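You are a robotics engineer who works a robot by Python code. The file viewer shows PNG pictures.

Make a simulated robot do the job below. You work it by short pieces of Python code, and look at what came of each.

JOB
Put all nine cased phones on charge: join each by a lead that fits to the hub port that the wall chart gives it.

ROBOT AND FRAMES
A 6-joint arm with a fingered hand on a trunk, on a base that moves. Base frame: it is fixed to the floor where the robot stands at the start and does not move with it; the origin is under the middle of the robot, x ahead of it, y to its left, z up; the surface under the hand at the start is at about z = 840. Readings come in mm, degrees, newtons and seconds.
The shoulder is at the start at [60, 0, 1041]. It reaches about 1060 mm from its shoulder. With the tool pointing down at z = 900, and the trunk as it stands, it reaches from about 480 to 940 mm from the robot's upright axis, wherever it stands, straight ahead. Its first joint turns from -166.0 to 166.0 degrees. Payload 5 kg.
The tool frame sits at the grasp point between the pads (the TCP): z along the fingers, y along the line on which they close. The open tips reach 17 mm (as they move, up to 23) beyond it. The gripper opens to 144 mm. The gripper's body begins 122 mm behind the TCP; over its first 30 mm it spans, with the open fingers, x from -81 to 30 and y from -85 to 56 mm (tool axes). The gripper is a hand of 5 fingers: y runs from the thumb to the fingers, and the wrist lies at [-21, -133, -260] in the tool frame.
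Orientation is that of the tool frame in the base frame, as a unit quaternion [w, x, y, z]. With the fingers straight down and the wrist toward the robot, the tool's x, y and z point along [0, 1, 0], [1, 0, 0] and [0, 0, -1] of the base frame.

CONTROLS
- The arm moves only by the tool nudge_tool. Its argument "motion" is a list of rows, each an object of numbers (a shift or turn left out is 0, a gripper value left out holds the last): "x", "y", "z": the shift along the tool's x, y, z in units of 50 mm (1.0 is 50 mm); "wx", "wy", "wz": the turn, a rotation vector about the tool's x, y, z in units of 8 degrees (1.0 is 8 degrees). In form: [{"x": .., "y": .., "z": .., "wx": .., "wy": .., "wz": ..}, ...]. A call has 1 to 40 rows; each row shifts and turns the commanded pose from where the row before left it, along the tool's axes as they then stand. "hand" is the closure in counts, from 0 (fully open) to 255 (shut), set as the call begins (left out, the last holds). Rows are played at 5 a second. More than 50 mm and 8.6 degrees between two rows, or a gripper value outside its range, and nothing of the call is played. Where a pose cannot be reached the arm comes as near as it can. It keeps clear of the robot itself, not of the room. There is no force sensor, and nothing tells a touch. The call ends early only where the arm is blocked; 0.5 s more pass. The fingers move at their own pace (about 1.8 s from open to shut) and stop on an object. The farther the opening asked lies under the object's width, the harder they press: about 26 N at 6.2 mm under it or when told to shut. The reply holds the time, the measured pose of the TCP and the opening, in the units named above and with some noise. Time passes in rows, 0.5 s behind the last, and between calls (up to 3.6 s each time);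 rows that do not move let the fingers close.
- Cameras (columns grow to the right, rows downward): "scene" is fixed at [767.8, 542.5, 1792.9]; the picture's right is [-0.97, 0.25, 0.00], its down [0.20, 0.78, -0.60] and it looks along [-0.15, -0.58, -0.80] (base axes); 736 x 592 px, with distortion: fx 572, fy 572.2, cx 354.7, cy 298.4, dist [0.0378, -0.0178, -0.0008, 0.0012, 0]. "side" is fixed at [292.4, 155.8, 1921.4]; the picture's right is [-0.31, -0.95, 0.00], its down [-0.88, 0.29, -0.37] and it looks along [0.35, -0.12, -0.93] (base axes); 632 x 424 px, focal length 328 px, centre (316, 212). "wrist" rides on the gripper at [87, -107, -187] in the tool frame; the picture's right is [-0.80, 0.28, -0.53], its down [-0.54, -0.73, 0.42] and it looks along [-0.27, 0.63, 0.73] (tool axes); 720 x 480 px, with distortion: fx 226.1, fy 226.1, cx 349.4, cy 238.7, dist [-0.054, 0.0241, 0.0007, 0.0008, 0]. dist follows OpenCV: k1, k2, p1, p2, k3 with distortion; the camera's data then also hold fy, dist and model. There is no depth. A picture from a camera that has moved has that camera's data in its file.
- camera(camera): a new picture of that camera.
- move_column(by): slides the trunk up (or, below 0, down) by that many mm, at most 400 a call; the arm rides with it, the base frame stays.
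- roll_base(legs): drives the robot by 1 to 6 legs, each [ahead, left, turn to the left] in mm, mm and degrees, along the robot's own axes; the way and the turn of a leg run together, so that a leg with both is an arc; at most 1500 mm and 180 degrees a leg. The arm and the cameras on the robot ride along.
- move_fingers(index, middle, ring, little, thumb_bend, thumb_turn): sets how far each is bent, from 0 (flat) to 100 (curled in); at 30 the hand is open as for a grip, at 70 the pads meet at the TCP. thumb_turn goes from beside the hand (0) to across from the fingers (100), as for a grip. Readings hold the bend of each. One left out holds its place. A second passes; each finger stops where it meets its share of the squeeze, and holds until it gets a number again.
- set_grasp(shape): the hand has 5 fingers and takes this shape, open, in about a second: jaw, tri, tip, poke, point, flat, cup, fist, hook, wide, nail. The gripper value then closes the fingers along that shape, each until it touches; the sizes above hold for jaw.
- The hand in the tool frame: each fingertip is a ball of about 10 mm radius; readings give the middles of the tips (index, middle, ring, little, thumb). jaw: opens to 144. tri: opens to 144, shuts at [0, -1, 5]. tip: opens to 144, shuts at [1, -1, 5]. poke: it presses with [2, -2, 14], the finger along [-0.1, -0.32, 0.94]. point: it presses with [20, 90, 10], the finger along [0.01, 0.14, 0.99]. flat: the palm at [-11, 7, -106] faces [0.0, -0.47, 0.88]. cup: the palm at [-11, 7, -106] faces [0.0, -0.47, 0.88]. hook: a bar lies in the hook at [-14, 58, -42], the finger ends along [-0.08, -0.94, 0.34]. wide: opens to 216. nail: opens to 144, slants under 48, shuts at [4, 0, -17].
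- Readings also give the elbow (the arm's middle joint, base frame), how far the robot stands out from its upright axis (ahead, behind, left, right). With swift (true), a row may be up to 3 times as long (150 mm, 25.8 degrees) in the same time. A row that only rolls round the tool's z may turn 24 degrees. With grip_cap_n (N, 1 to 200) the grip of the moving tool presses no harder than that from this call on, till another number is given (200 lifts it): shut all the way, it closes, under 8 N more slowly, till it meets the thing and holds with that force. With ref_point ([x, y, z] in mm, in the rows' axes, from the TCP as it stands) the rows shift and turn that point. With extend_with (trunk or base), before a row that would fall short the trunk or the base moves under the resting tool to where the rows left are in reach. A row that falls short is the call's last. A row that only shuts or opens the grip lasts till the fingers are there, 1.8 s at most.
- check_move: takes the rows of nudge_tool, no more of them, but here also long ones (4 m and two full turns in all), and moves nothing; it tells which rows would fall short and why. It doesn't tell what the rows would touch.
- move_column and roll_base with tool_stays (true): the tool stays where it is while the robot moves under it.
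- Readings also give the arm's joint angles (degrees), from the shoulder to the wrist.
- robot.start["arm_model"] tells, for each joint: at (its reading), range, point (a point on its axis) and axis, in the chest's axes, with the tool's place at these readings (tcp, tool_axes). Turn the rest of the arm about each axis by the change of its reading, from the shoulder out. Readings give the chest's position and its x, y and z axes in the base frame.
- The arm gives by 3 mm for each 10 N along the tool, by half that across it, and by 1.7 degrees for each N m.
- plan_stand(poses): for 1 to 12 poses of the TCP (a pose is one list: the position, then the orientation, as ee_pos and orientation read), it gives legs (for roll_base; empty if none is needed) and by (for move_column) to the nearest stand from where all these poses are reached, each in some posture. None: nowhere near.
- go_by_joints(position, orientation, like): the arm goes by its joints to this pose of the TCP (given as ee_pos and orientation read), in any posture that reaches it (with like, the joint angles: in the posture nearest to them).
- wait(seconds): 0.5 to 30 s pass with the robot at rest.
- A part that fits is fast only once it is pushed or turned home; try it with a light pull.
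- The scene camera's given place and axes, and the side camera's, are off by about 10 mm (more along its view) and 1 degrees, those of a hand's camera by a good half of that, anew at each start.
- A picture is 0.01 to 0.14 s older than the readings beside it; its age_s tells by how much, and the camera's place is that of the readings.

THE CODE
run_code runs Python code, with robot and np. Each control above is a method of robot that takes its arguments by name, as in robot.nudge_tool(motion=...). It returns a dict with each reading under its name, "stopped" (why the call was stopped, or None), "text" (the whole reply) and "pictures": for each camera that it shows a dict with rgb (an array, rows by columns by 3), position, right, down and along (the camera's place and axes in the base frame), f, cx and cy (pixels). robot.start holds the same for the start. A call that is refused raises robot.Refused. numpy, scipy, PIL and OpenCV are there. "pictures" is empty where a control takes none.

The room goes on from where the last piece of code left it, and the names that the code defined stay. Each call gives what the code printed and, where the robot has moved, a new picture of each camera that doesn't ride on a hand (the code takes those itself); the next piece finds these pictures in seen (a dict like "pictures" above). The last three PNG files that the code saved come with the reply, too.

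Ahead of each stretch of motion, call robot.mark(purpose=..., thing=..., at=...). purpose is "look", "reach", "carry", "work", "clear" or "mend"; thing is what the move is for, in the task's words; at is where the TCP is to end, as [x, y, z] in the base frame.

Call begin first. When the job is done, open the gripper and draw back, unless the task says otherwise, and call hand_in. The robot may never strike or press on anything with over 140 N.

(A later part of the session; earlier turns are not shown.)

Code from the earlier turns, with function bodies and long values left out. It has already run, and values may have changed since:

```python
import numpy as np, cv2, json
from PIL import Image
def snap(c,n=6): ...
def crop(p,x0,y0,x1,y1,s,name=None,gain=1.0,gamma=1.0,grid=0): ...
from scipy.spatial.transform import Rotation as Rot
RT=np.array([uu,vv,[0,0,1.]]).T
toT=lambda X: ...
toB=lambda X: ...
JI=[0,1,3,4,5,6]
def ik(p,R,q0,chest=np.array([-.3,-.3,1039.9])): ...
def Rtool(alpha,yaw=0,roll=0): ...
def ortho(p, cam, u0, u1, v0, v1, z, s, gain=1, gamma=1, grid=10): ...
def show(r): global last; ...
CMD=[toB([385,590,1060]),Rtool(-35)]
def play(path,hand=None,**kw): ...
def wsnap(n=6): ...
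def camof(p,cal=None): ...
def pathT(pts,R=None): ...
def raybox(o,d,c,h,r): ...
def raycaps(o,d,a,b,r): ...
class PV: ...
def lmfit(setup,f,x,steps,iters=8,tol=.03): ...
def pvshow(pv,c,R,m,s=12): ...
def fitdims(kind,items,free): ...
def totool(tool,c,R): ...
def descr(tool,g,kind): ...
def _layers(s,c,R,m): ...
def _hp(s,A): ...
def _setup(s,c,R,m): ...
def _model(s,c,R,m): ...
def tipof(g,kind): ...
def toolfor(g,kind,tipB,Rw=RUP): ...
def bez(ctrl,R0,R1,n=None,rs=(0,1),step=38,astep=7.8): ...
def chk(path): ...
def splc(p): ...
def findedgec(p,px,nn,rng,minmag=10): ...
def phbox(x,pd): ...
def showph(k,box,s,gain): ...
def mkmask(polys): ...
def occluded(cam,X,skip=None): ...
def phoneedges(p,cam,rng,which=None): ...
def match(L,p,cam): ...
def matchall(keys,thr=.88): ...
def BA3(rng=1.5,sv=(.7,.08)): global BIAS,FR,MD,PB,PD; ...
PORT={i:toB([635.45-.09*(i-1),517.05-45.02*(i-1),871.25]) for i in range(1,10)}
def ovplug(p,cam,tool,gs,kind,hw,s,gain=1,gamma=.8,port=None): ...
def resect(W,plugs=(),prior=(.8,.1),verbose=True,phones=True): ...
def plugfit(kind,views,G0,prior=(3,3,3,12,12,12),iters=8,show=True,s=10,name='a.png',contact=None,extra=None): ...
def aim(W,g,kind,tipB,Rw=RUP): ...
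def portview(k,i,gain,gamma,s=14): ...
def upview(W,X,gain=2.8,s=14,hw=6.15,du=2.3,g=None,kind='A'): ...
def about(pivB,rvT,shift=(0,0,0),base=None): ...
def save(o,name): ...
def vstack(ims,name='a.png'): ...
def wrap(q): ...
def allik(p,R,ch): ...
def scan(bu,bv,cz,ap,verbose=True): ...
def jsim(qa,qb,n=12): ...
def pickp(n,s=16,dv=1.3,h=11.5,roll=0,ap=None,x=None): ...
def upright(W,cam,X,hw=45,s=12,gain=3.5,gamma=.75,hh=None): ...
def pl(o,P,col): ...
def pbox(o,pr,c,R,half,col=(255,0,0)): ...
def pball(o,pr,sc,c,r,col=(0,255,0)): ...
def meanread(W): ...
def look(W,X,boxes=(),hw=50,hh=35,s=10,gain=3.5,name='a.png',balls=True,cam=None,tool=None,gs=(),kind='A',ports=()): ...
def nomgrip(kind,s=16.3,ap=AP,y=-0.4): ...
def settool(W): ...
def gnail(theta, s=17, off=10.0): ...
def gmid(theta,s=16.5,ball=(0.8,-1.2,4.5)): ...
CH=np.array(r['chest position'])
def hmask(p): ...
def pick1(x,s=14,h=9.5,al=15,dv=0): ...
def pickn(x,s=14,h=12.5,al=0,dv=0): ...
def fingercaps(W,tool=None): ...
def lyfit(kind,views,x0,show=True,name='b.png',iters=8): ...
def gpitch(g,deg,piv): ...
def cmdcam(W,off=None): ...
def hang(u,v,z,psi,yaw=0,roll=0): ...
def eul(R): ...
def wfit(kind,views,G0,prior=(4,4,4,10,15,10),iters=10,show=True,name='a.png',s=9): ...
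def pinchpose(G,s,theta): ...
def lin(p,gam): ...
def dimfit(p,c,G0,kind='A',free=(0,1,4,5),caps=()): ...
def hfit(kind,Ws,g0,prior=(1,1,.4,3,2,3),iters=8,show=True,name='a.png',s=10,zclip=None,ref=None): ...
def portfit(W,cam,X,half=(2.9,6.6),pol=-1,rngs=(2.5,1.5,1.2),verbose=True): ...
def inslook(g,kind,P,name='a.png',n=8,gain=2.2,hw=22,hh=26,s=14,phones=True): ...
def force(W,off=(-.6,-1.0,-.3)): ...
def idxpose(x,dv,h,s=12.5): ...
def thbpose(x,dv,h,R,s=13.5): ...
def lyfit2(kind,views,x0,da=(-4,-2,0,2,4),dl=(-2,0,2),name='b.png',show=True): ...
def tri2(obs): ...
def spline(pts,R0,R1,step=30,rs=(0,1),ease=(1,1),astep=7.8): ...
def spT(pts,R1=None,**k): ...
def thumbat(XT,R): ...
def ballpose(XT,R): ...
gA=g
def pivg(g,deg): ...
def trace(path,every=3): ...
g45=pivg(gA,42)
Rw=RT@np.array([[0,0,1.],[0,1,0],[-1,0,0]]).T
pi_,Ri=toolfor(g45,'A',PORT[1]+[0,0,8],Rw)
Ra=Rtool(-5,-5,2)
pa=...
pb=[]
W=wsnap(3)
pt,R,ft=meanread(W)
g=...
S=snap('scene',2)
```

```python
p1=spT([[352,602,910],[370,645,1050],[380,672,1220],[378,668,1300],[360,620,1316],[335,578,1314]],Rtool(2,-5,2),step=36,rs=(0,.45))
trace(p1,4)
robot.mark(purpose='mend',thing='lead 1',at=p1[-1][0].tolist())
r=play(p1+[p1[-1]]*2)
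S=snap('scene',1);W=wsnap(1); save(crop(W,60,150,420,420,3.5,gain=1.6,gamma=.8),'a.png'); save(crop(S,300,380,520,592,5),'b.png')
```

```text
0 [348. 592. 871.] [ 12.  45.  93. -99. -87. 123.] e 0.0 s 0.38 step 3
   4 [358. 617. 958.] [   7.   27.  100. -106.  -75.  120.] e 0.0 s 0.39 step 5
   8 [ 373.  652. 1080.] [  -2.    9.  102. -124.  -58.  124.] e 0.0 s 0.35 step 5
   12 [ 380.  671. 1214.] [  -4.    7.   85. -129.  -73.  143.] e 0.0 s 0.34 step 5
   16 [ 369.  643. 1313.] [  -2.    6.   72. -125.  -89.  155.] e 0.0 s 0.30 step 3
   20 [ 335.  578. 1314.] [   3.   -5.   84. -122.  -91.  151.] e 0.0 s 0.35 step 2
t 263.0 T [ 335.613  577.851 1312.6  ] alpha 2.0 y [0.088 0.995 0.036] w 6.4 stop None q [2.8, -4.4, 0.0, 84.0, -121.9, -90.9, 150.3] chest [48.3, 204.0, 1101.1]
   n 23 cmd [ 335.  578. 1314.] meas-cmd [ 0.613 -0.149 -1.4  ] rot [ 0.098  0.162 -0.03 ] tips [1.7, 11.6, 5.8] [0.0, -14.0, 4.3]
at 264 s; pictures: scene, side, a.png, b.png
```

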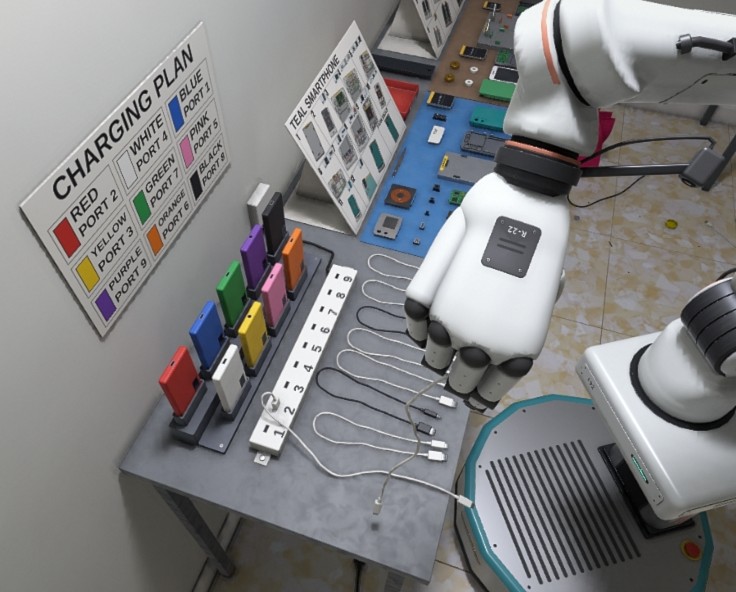

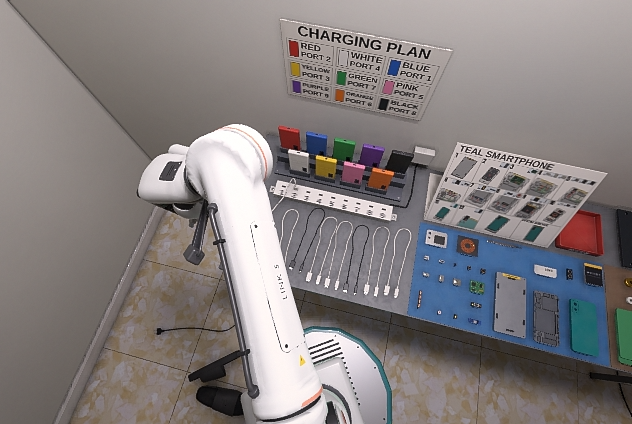

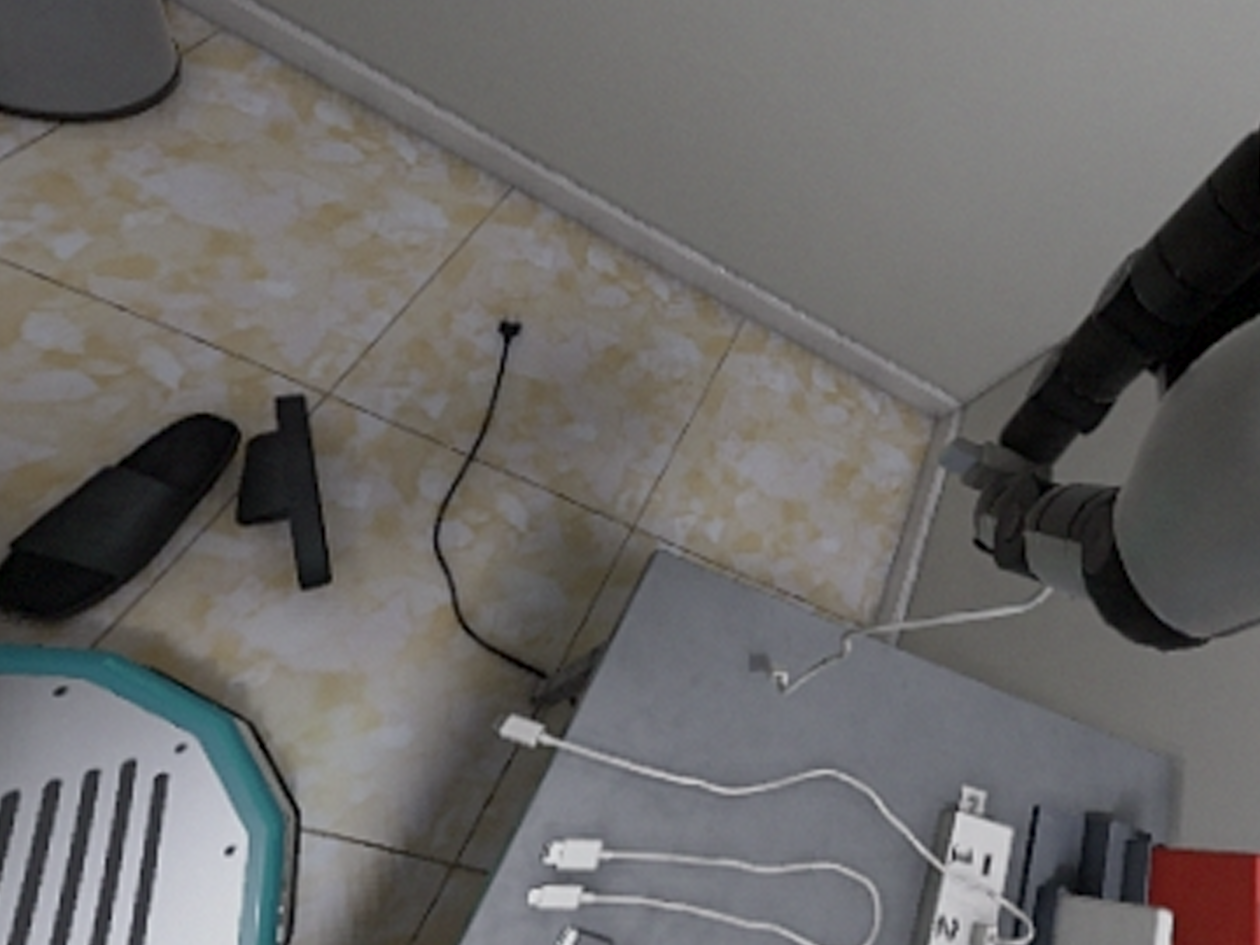

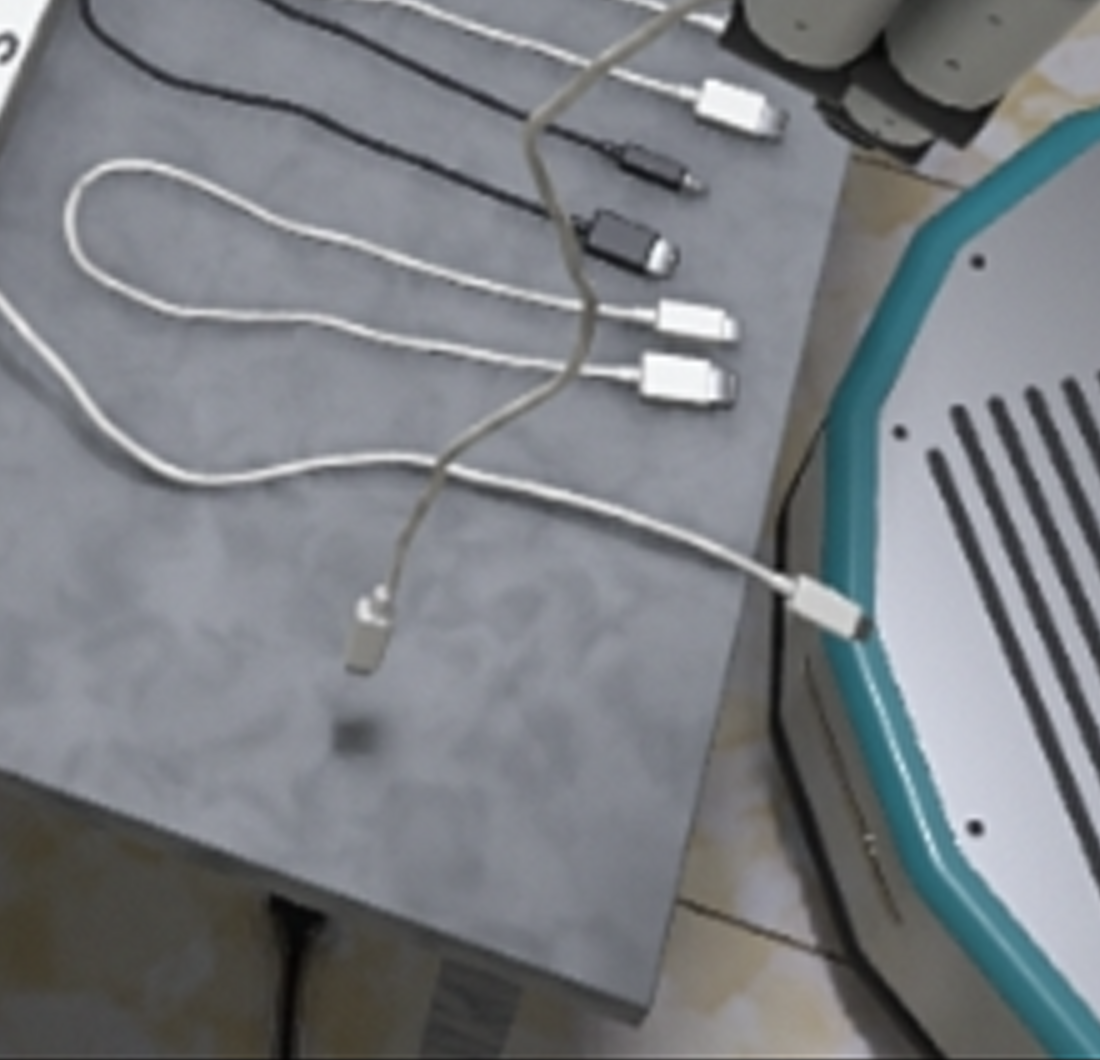

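```python
cs,cw=camof(S),camof(W)
a=crop(W,265,325,315,365,14,gain=1.6,gamma=.8,grid=10); b=crop(S,350,475,400,535,12,grid=10)
save(np.hstack([np.pad(a,((0,160),(0,0),(0,0))),b]),'a.png')
print(tri2([(cs,(373.8,503)),(cw,(282.5,344.3))]))
print(toT(cs.onz(np.array([370.5,527]),841)),toT(cw.onz(np.array([277,339.3]),841)))
```

```text
(array([420.04 , 584.065, 892.28 ]), [array([-0.1, -0.1]), array([-0.1, -0.1])])
[416.645 605.841 841.   ] [417.269 600.619 841.   ]
at 264 s; pictures: a.png
```

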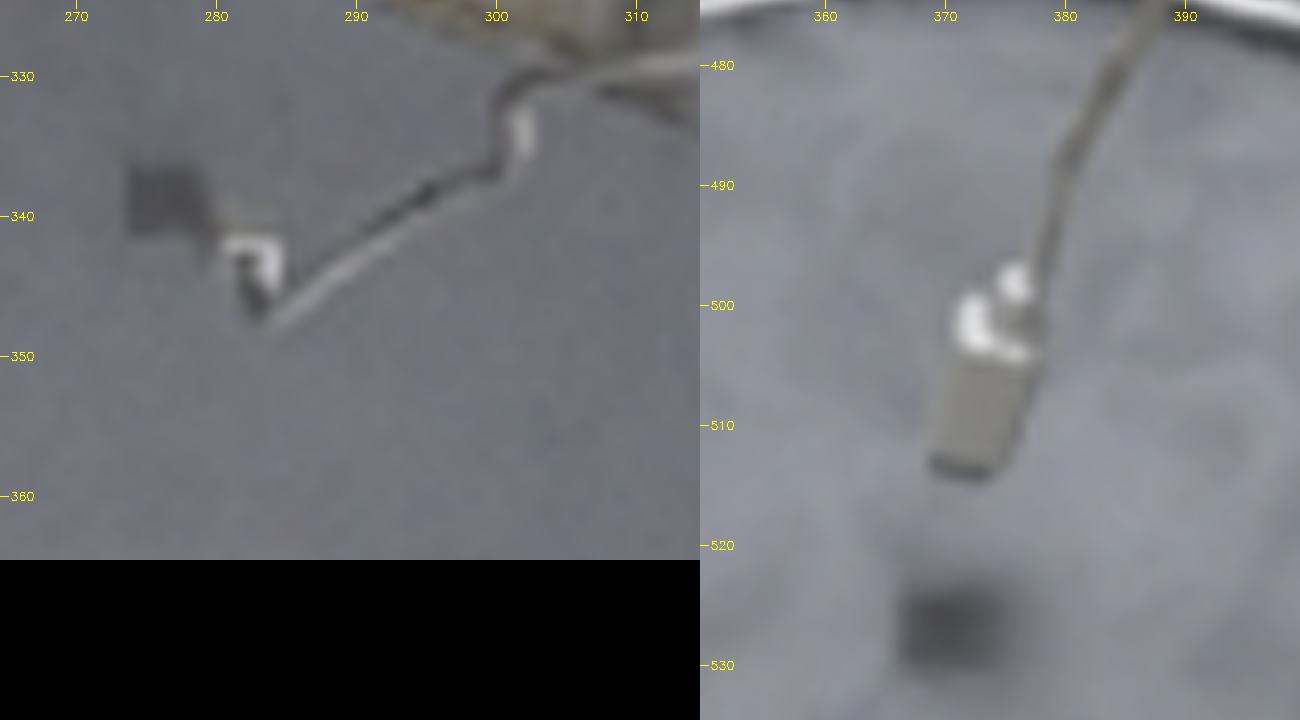

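```python
Rm=Rtool(-2,-4,6)
p1=spT([[340,568,1288],[395,552,1255],[465,556,1185],[495,582,1115],[465,612,1040],[395,616,955],[335,612,895]],Rm,step=28,ease=(1,0))
R1=Rtool(-6,-4,24); pe=ballpose([281,608,847.5],R1)
p2=spline([p1[-1][0],toB([303,610,869]),pe],Rm,R1,step=20,ease=(0,1))
trace(p1+p2,5)
robot.mark(purpose='mend',thing='lead 1',at=pe.tolist())
r=play(p1+p2)
S=snap('scene',2); save(ortho(S,camof(S),250,720,440,680,843,3,grid=20),'b.png')
```

```text
0 [ 335.  574. 1303.] [   3.   -5.   86. -122.  -90.  149.] e 0.0 s 0.36 step 2
   5 [ 396.  552. 1254.] [  10.    1.   87. -119.  -87.  138.] e 0.0 s 0.36 step 2
   10 [ 476.  561. 1169.] [  13.   13.   84. -118.  -81.  127.] e 0.0 s 0.34 step 3
   15 [ 473.  609. 1052.] [   9.   20.   93. -117.  -65.  113.] e 0.0 s 0.35 step 4
   20 [388. 616. 947.] [   5.   17.  114. -107.  -49.   92.] e 0.0 s 0.31 step 5
   25 [305. 610. 871.] [  6.  20. 131. -74. -54.  56.] e 0.0 s 0.31 step 12
   27 [283. 608. 852.] [  9.  25. 135. -62. -65.  47.] e 0.0 s 0.35 step 4
t 269.8 T [284.853 607.548 851.5  ] alpha -5.0 y [0.063 0.911 0.408] w 5.5 stop None q [8.9, 25.5, 0.0, 134.2, -62.2, -65.1, 47.0] chest [48.6, 203.8, 1101.1]
   n 28 cmd [283.325 607.918 852.191] meas-cmd [ 1.528 -0.37  -0.691] rot [0.068 0.132 0.103] tips [2.2, 11.4, 5.3] [1.0, -14.2, 4.2]
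at 270 s; pictures: scene, side, b.png
```

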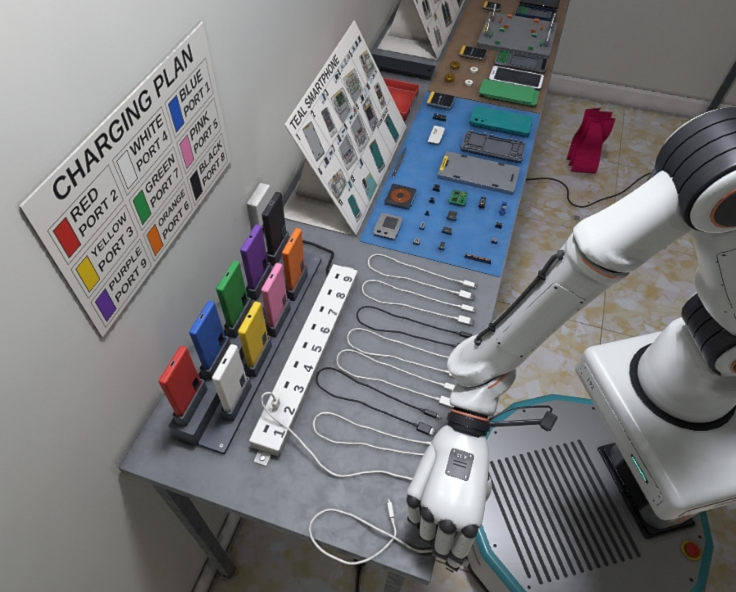

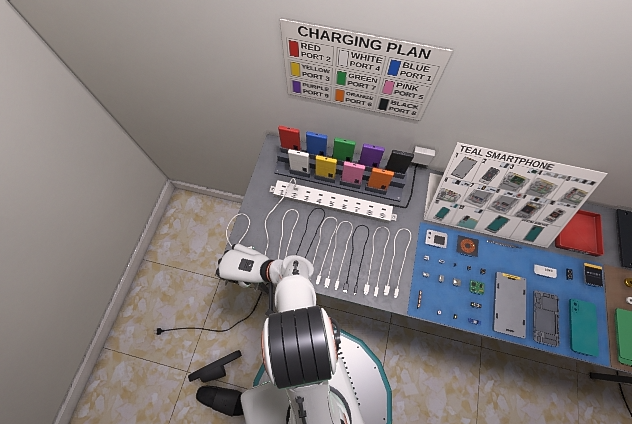

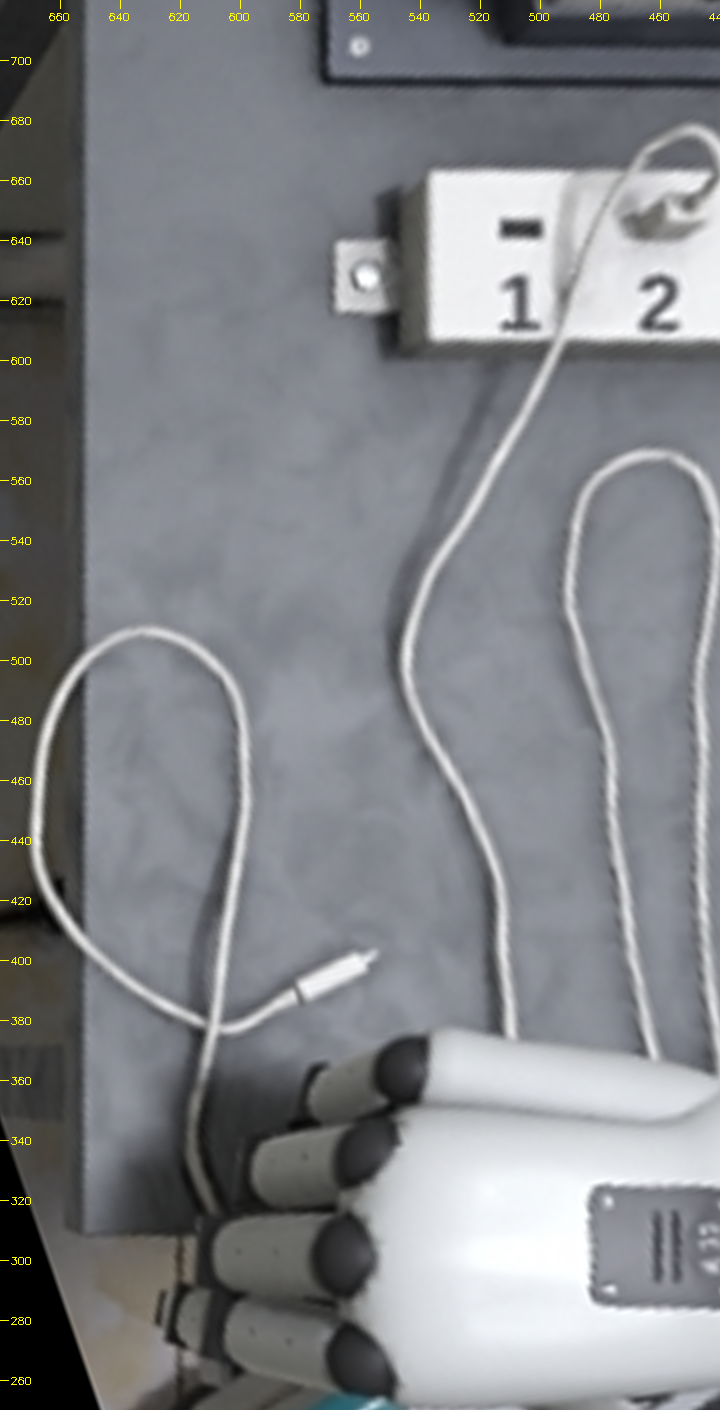

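```python
robot.mark(purpose='clear',thing='lead 1 hub plug',at=toB([296,600,880]).tolist())
r=play([tuple(CMD)]*2,hand=200,grip_cap_n=26)
S=snap('scene',1); W=wsnap(1); settool(W)
_=look(W,None,hw=45,hh=35,s=10,cam=W['camr'],tool=W['tool'],balls=False); save(ortho(S,camof(S),250,560,500,700,843,4,grid=20),'b.png')
```

```text
t 271.5 T [283.382 609.454 850.6  ] alpha -5.1 y [0.061 0.912 0.405] w 31.8 stop None q [8.8, 25.7, 0.0, 134.1, -62.1, -65.1, 47.0] chest [48.6, 203.9, 1101.1]
   n 2 cmd [283.325 607.918 852.191] meas-cmd [ 0.057  1.536 -1.591] rot [-0.079  0.177  0.267] tips [0.0, 25.0, 6.5] [-0.6, -27.0, 3.8]
at 272 s; pictures: scene, side, a.png, b.png
```

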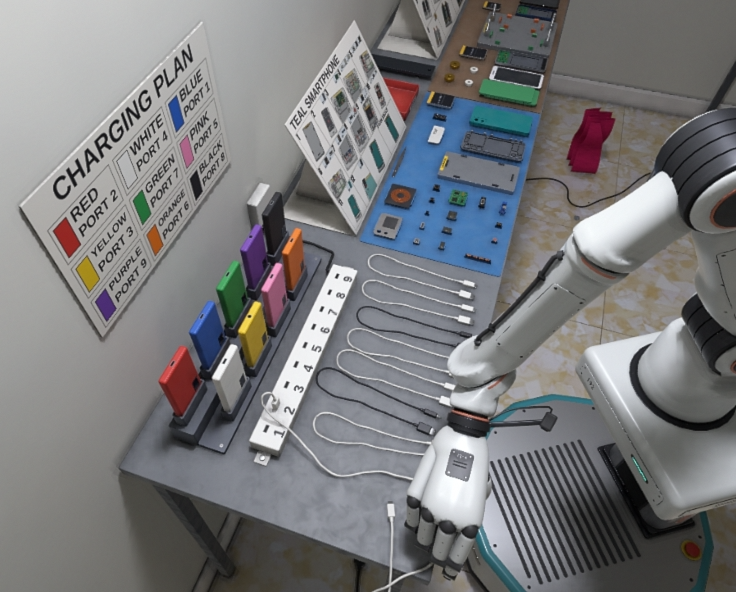

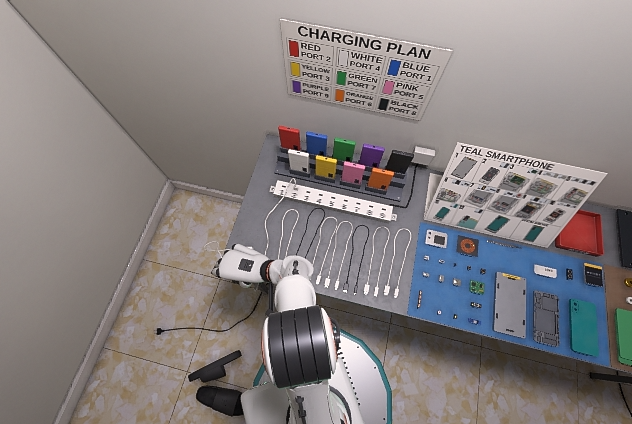

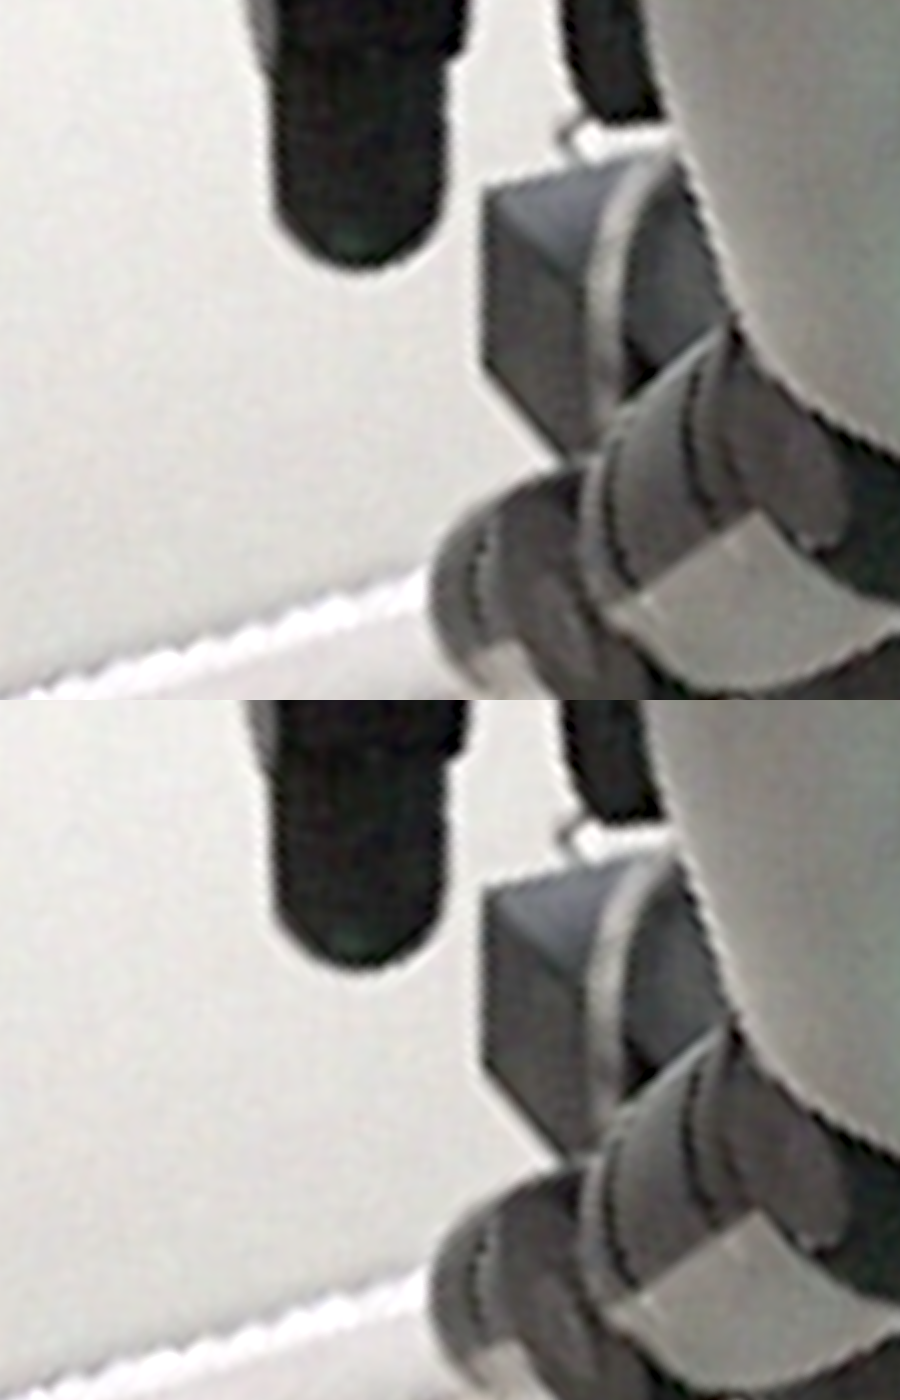

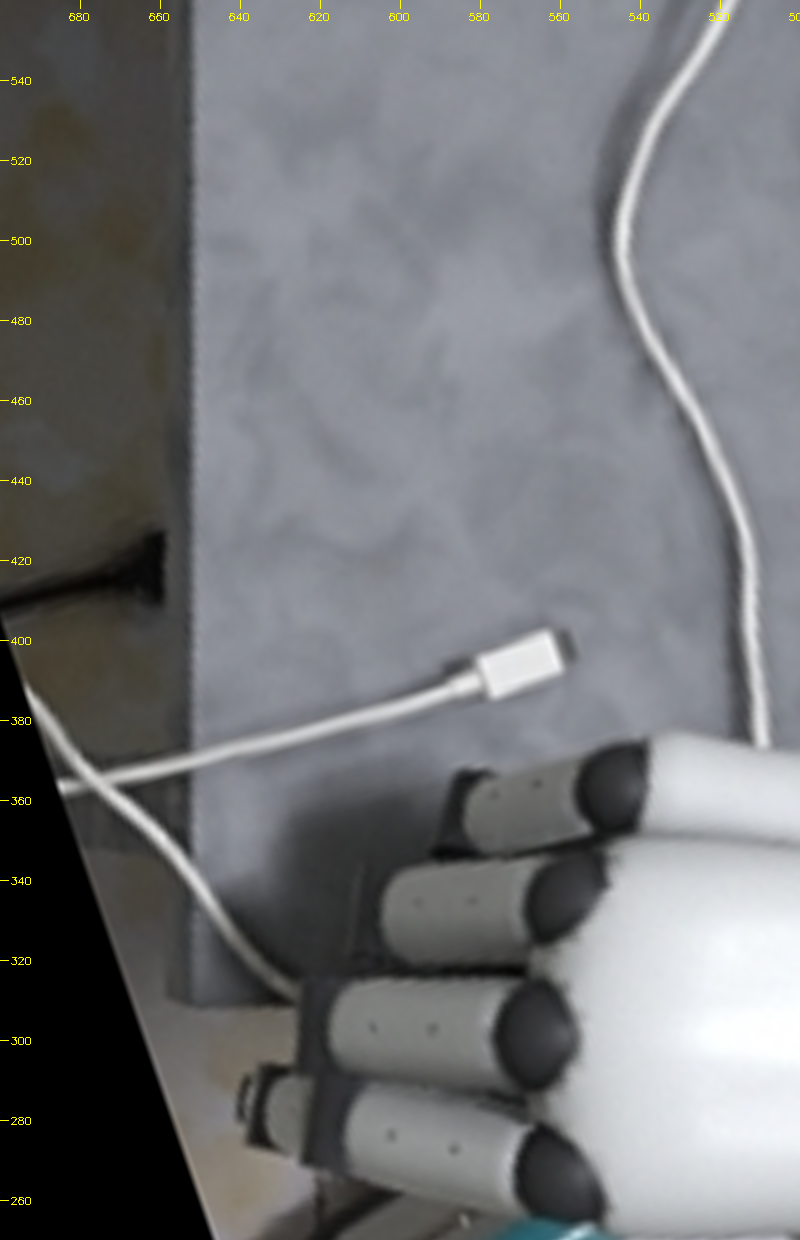

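```python
S0=S; S=snap('scene',1); W=wsnap(1); settool(W); D=snap('side',1)
save(np.hstack([crop(S0,340,490,490,592,5),crop(S,340,490,490,592,5)]),'a.png')
save(crop(W,240,200,440,400,6,gain=2.5,gamma=.7,grid=20),'b.png'); save(crop(D,180,215,270,305,10,grid=10),'c.png')
```

```text
at 272 s; pictures: a.png, b.png, c.png
```

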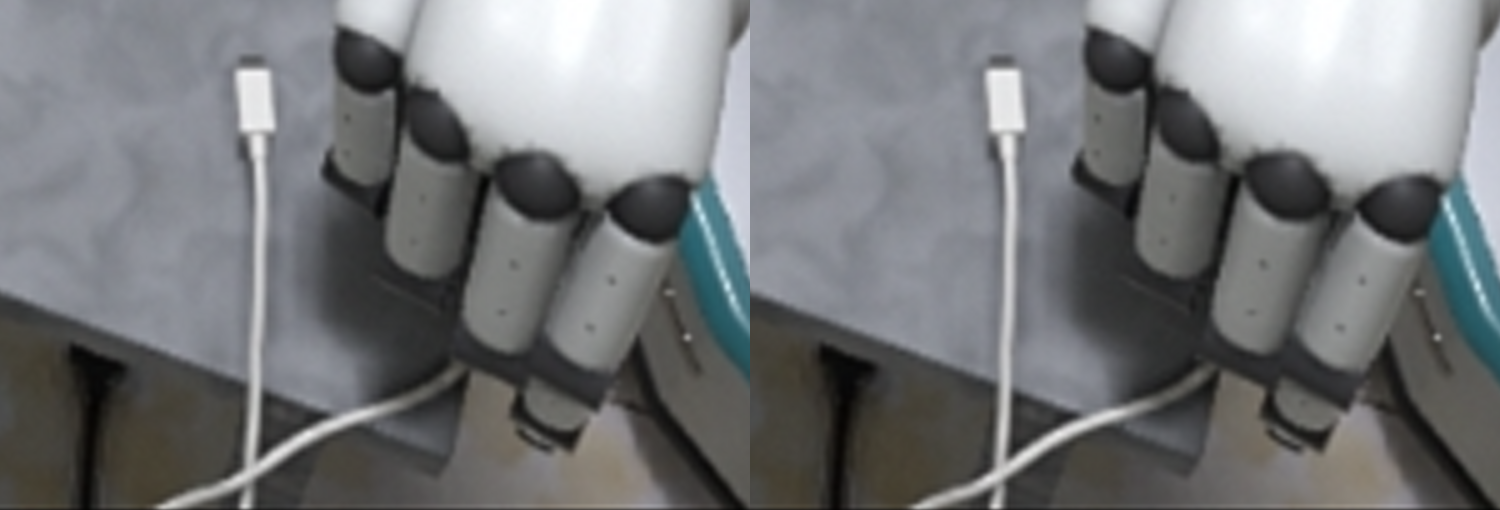

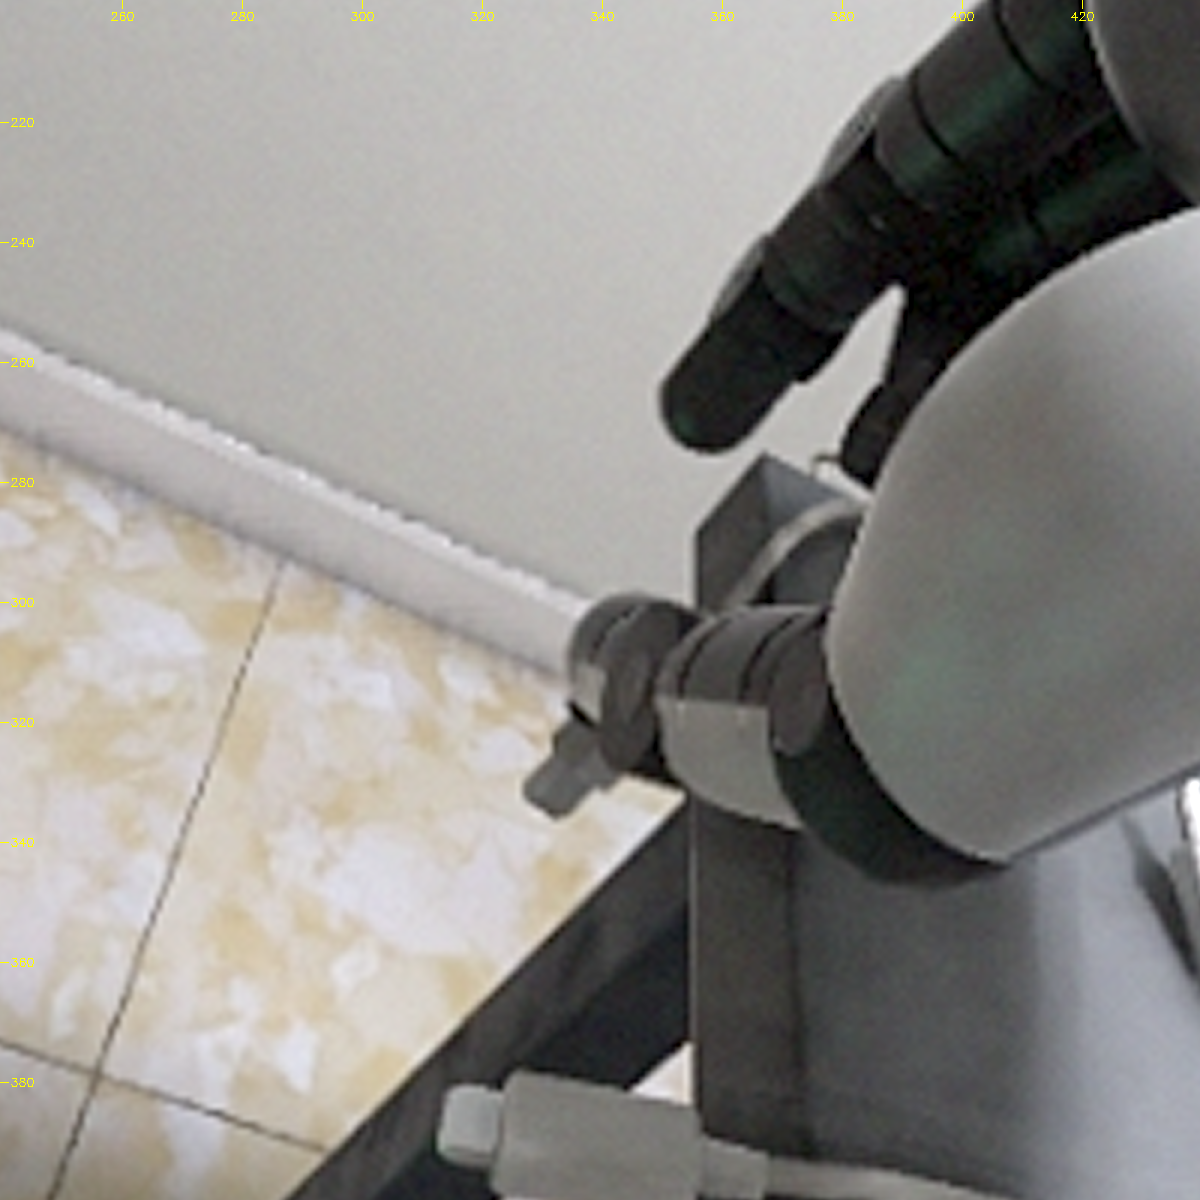

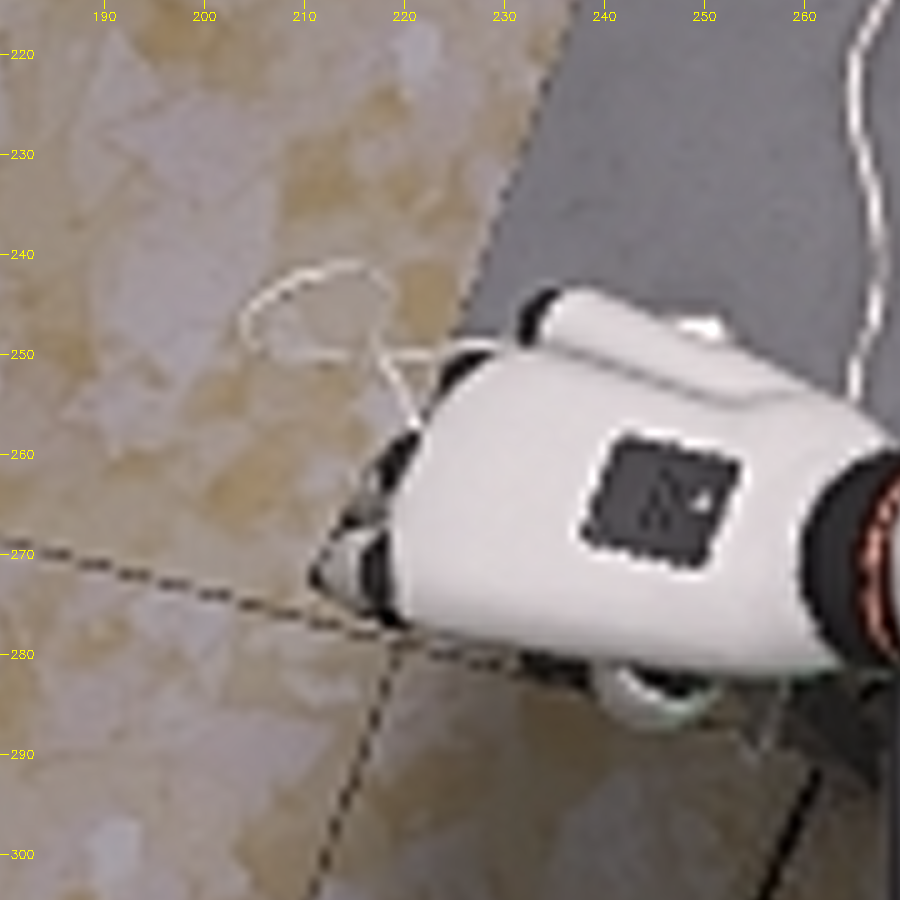

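```python
R1=Rtool(-10,15,2)
p1=spT([[281,604,864],[278,596,880]],R1,step=8,rs=(.25,1))
trace(p1,3)
robot.mark(purpose='mend',thing='lead 1 hub plug',at=p1[-1][0].tolist())
W0=W
r=play(p1)
S=snap('scene',3); W=wsnap(3); settool(W)
save(crop(S,390,520,490,592,10,grid=10),'a.png')
save(crop(W,240,240,440,420,6,gain=2.5,gamma=.7,grid=20),'b.png')
```

```text
0 [283. 607. 855.] [  9.  25. 135. -62. -65.  47.] e 0.0 s 0.35 step 1
   3 [280. 603. 867.] [  7.  21. 130. -79. -60.  59.] e 0.0 s 0.35 step 11
   6 [278. 597. 878.] [   2.   22.  119. -106.  -60.   84.] e 0.0 s 0.37 step 6
   7 [278. 596. 880.] [   1.   22.  117. -109.  -61.   87.] e 0.0 s 0.38 step 3
t 274.1 T [278.557 595.736 879.6  ] alpha -10.2 y [-0.256  0.966  0.033] w 31.8 stop None q [1.1, 22.3, 0.0, 117.1, -109.3, -61.1, 87.4] chest [48.7, 204.1, 1101.1]
   n 8 cmd [278. 596. 880.] meas-cmd [ 0.557 -0.264 -0.4  ] rot [-0.121  0.029 -0.179] tips [0.0, 25.0, 6.5] [-0.6, -27.0, 3.8]
at 274 s; pictures: scene, side, a.png, b.png
```

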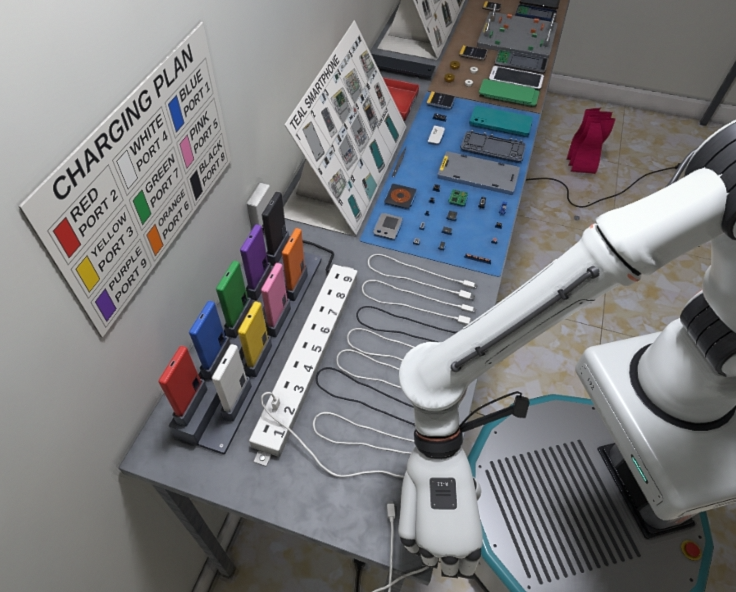

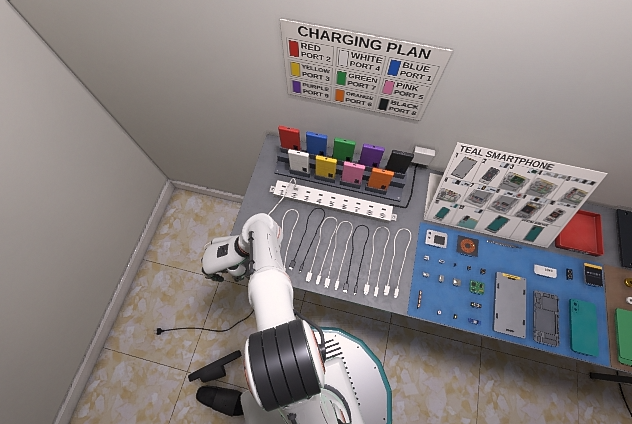

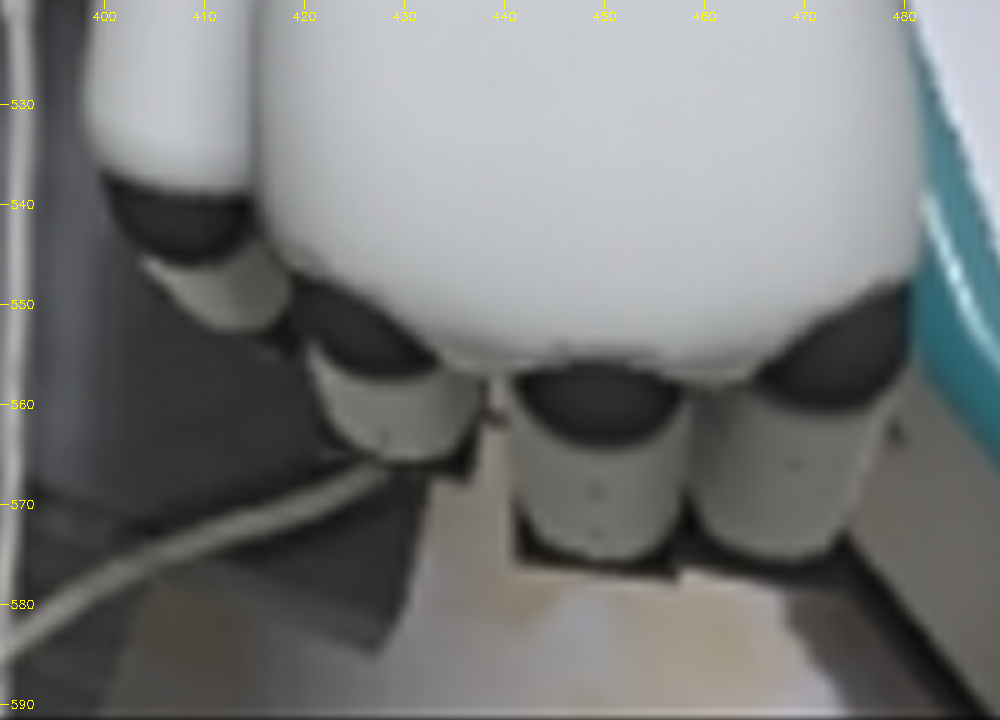

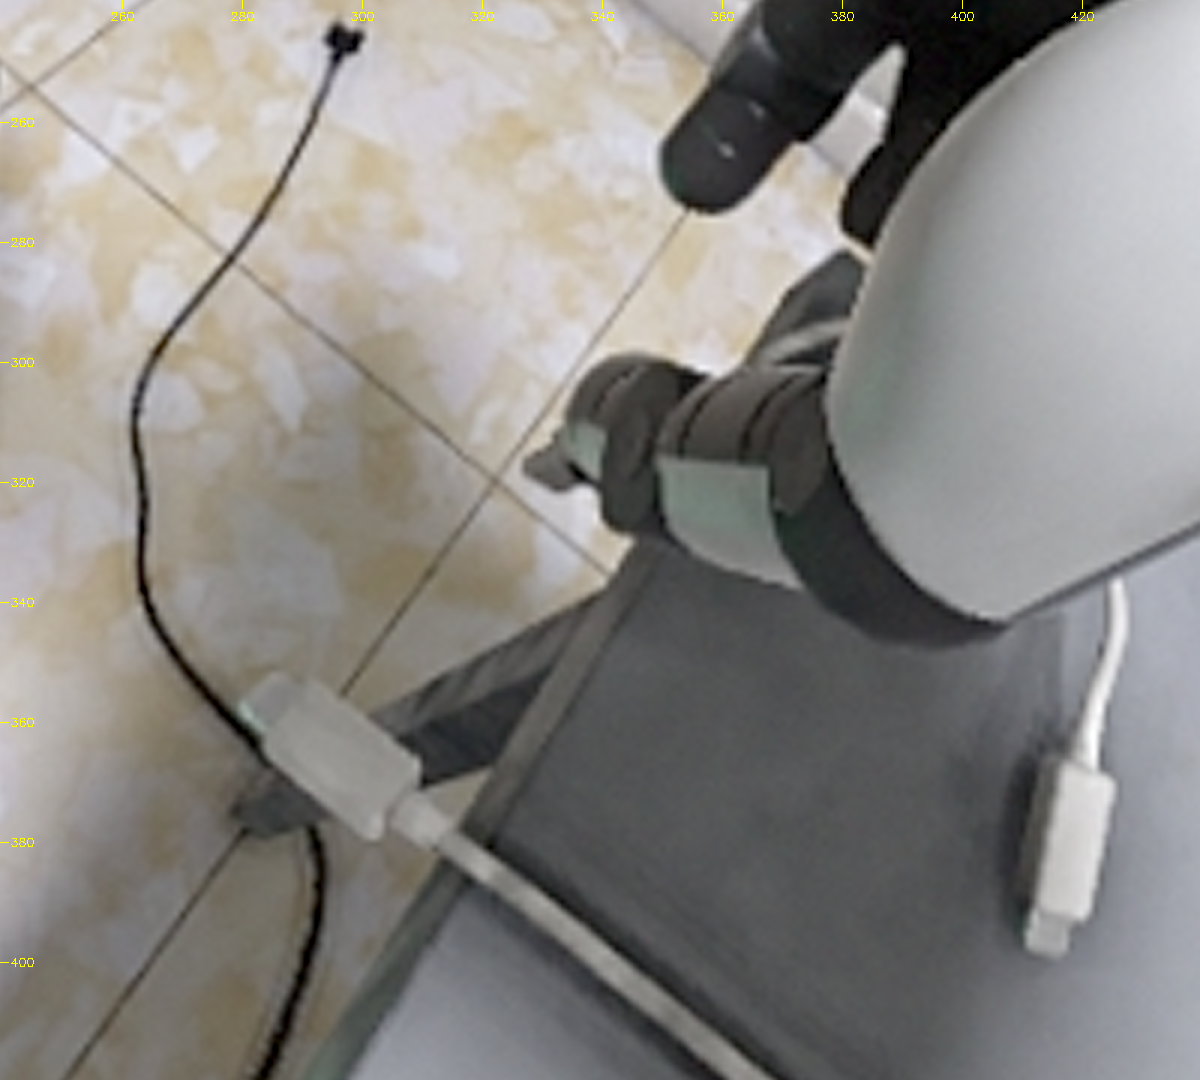

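```python
print(tri2([(W0['camr'],(330,333)),(W['camr'],(328.3,317.8))]))
W1=W
r=play([tuple(CMD)]*1,hand=125,grip_cap_n=26)
W=wsnap(4); settool(W)
save(crop(W,290,260,400,360,10,gain=2.5,gamma=.7,grid=10),'b.png')
```

```text
(array([287.358, 584.989, 796.689]), [array([-0.2, -0.3]), array([0. , 0.3])])
t 275.3 T [278.557 595.736 879.5  ] alpha -10.4 y [-0.255  0.966  0.035] w 72.3 stop None q [1.1, 22.3, 0.0, 117.2, -109.1, -61.1, 87.2] chest [48.7, 204.0, 1101.1]
   n 1 cmd [278. 596. 880.] meas-cmd [ 0.557 -0.264 -0.5  ] rot [-0.063  0.18  -0.185] tips [0.5, 47.2, 5.8] [-0.1, -48.0, 4.2]
at 275 s; pictures: scene, side, b.png
```

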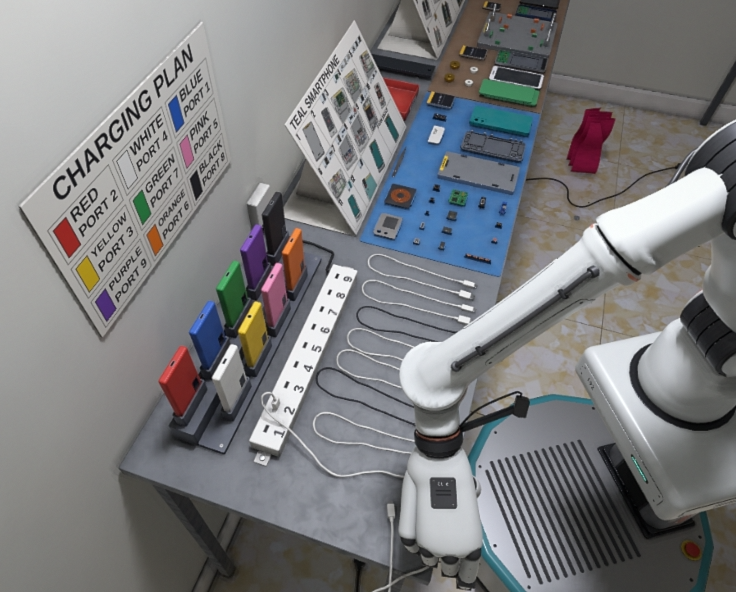

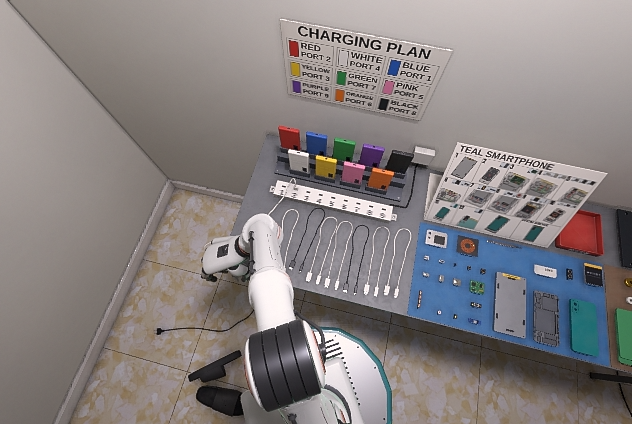

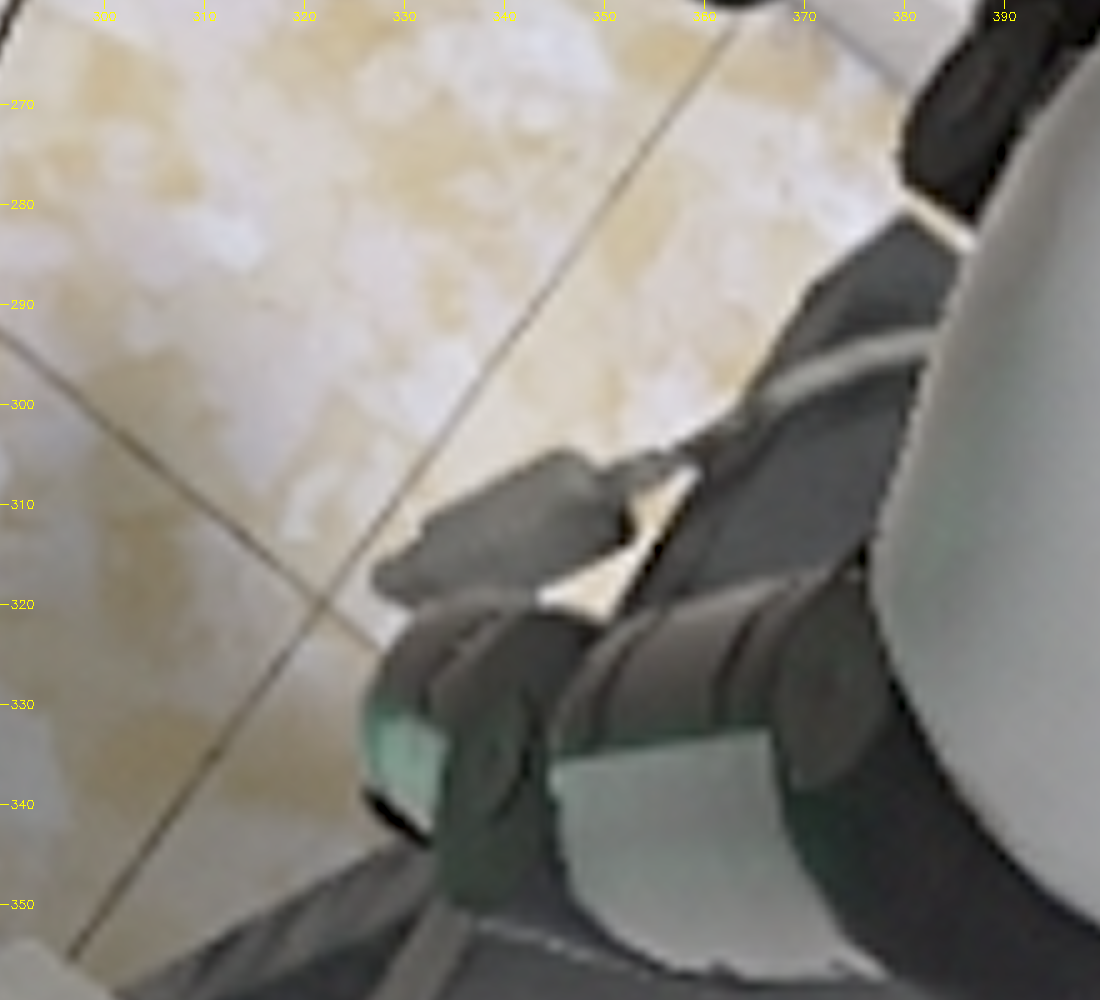

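```python
tip=np.array([287.4,585,796.7]); res=[]
for ro in (-60,-30,0,30,60,90):
    c,R=hang(0,0,0,54,64,ro); c=toB(tip)+R[:,0]*20.9
    G=wfit('A',[(W,W['camr']),(W0,W0['camr']),(W1,W1['camr'])],(c,R),prior=(4,3,3,20,12,12),name='b.png',s=8)
    res.append((G,np.array(Image.open('b.png'))))
```

```text
wfit A c [294.024 594.025 812.479] psi,yaw,roll [ 41.251  57.509 -56.598] cost 3.79 sd [0.035 0.057 0.035 0.177 0.131 0.194]
wfit A c [291.425 594.982 812.178] psi,yaw,roll [ 30.736  66.504 -15.404] cost 4.25 sd [0.073 0.072 0.11  0.407 0.445 0.239]
wfit A c [291.101 593.563 814.785] psi,yaw,roll [40.647 65.429 -1.683] cost 4.42 sd [0.034 0.028 0.078 0.23  0.292 0.121]
wfit A c [294.336 596.187 810.69 ] psi,yaw,roll [59.899 53.032 36.285] cost 3.73 sd [0.034 0.034 0.057 0.262 0.224 0.144]
wfit A c [296.319 597.178 809.348] psi,yaw,roll [55.369 55.402 61.053] cost 3.14 sd [0.031 0.052 0.039 0.193 0.108 0.196]
wfit A c [293.391 599.585 808.776] psi,yaw,roll [47.997 62.758 90.774] cost 2.89 sd [0.034 0.066 0.022 0.091 0.091 0.331]
at 275 s; pictures: b.png
```

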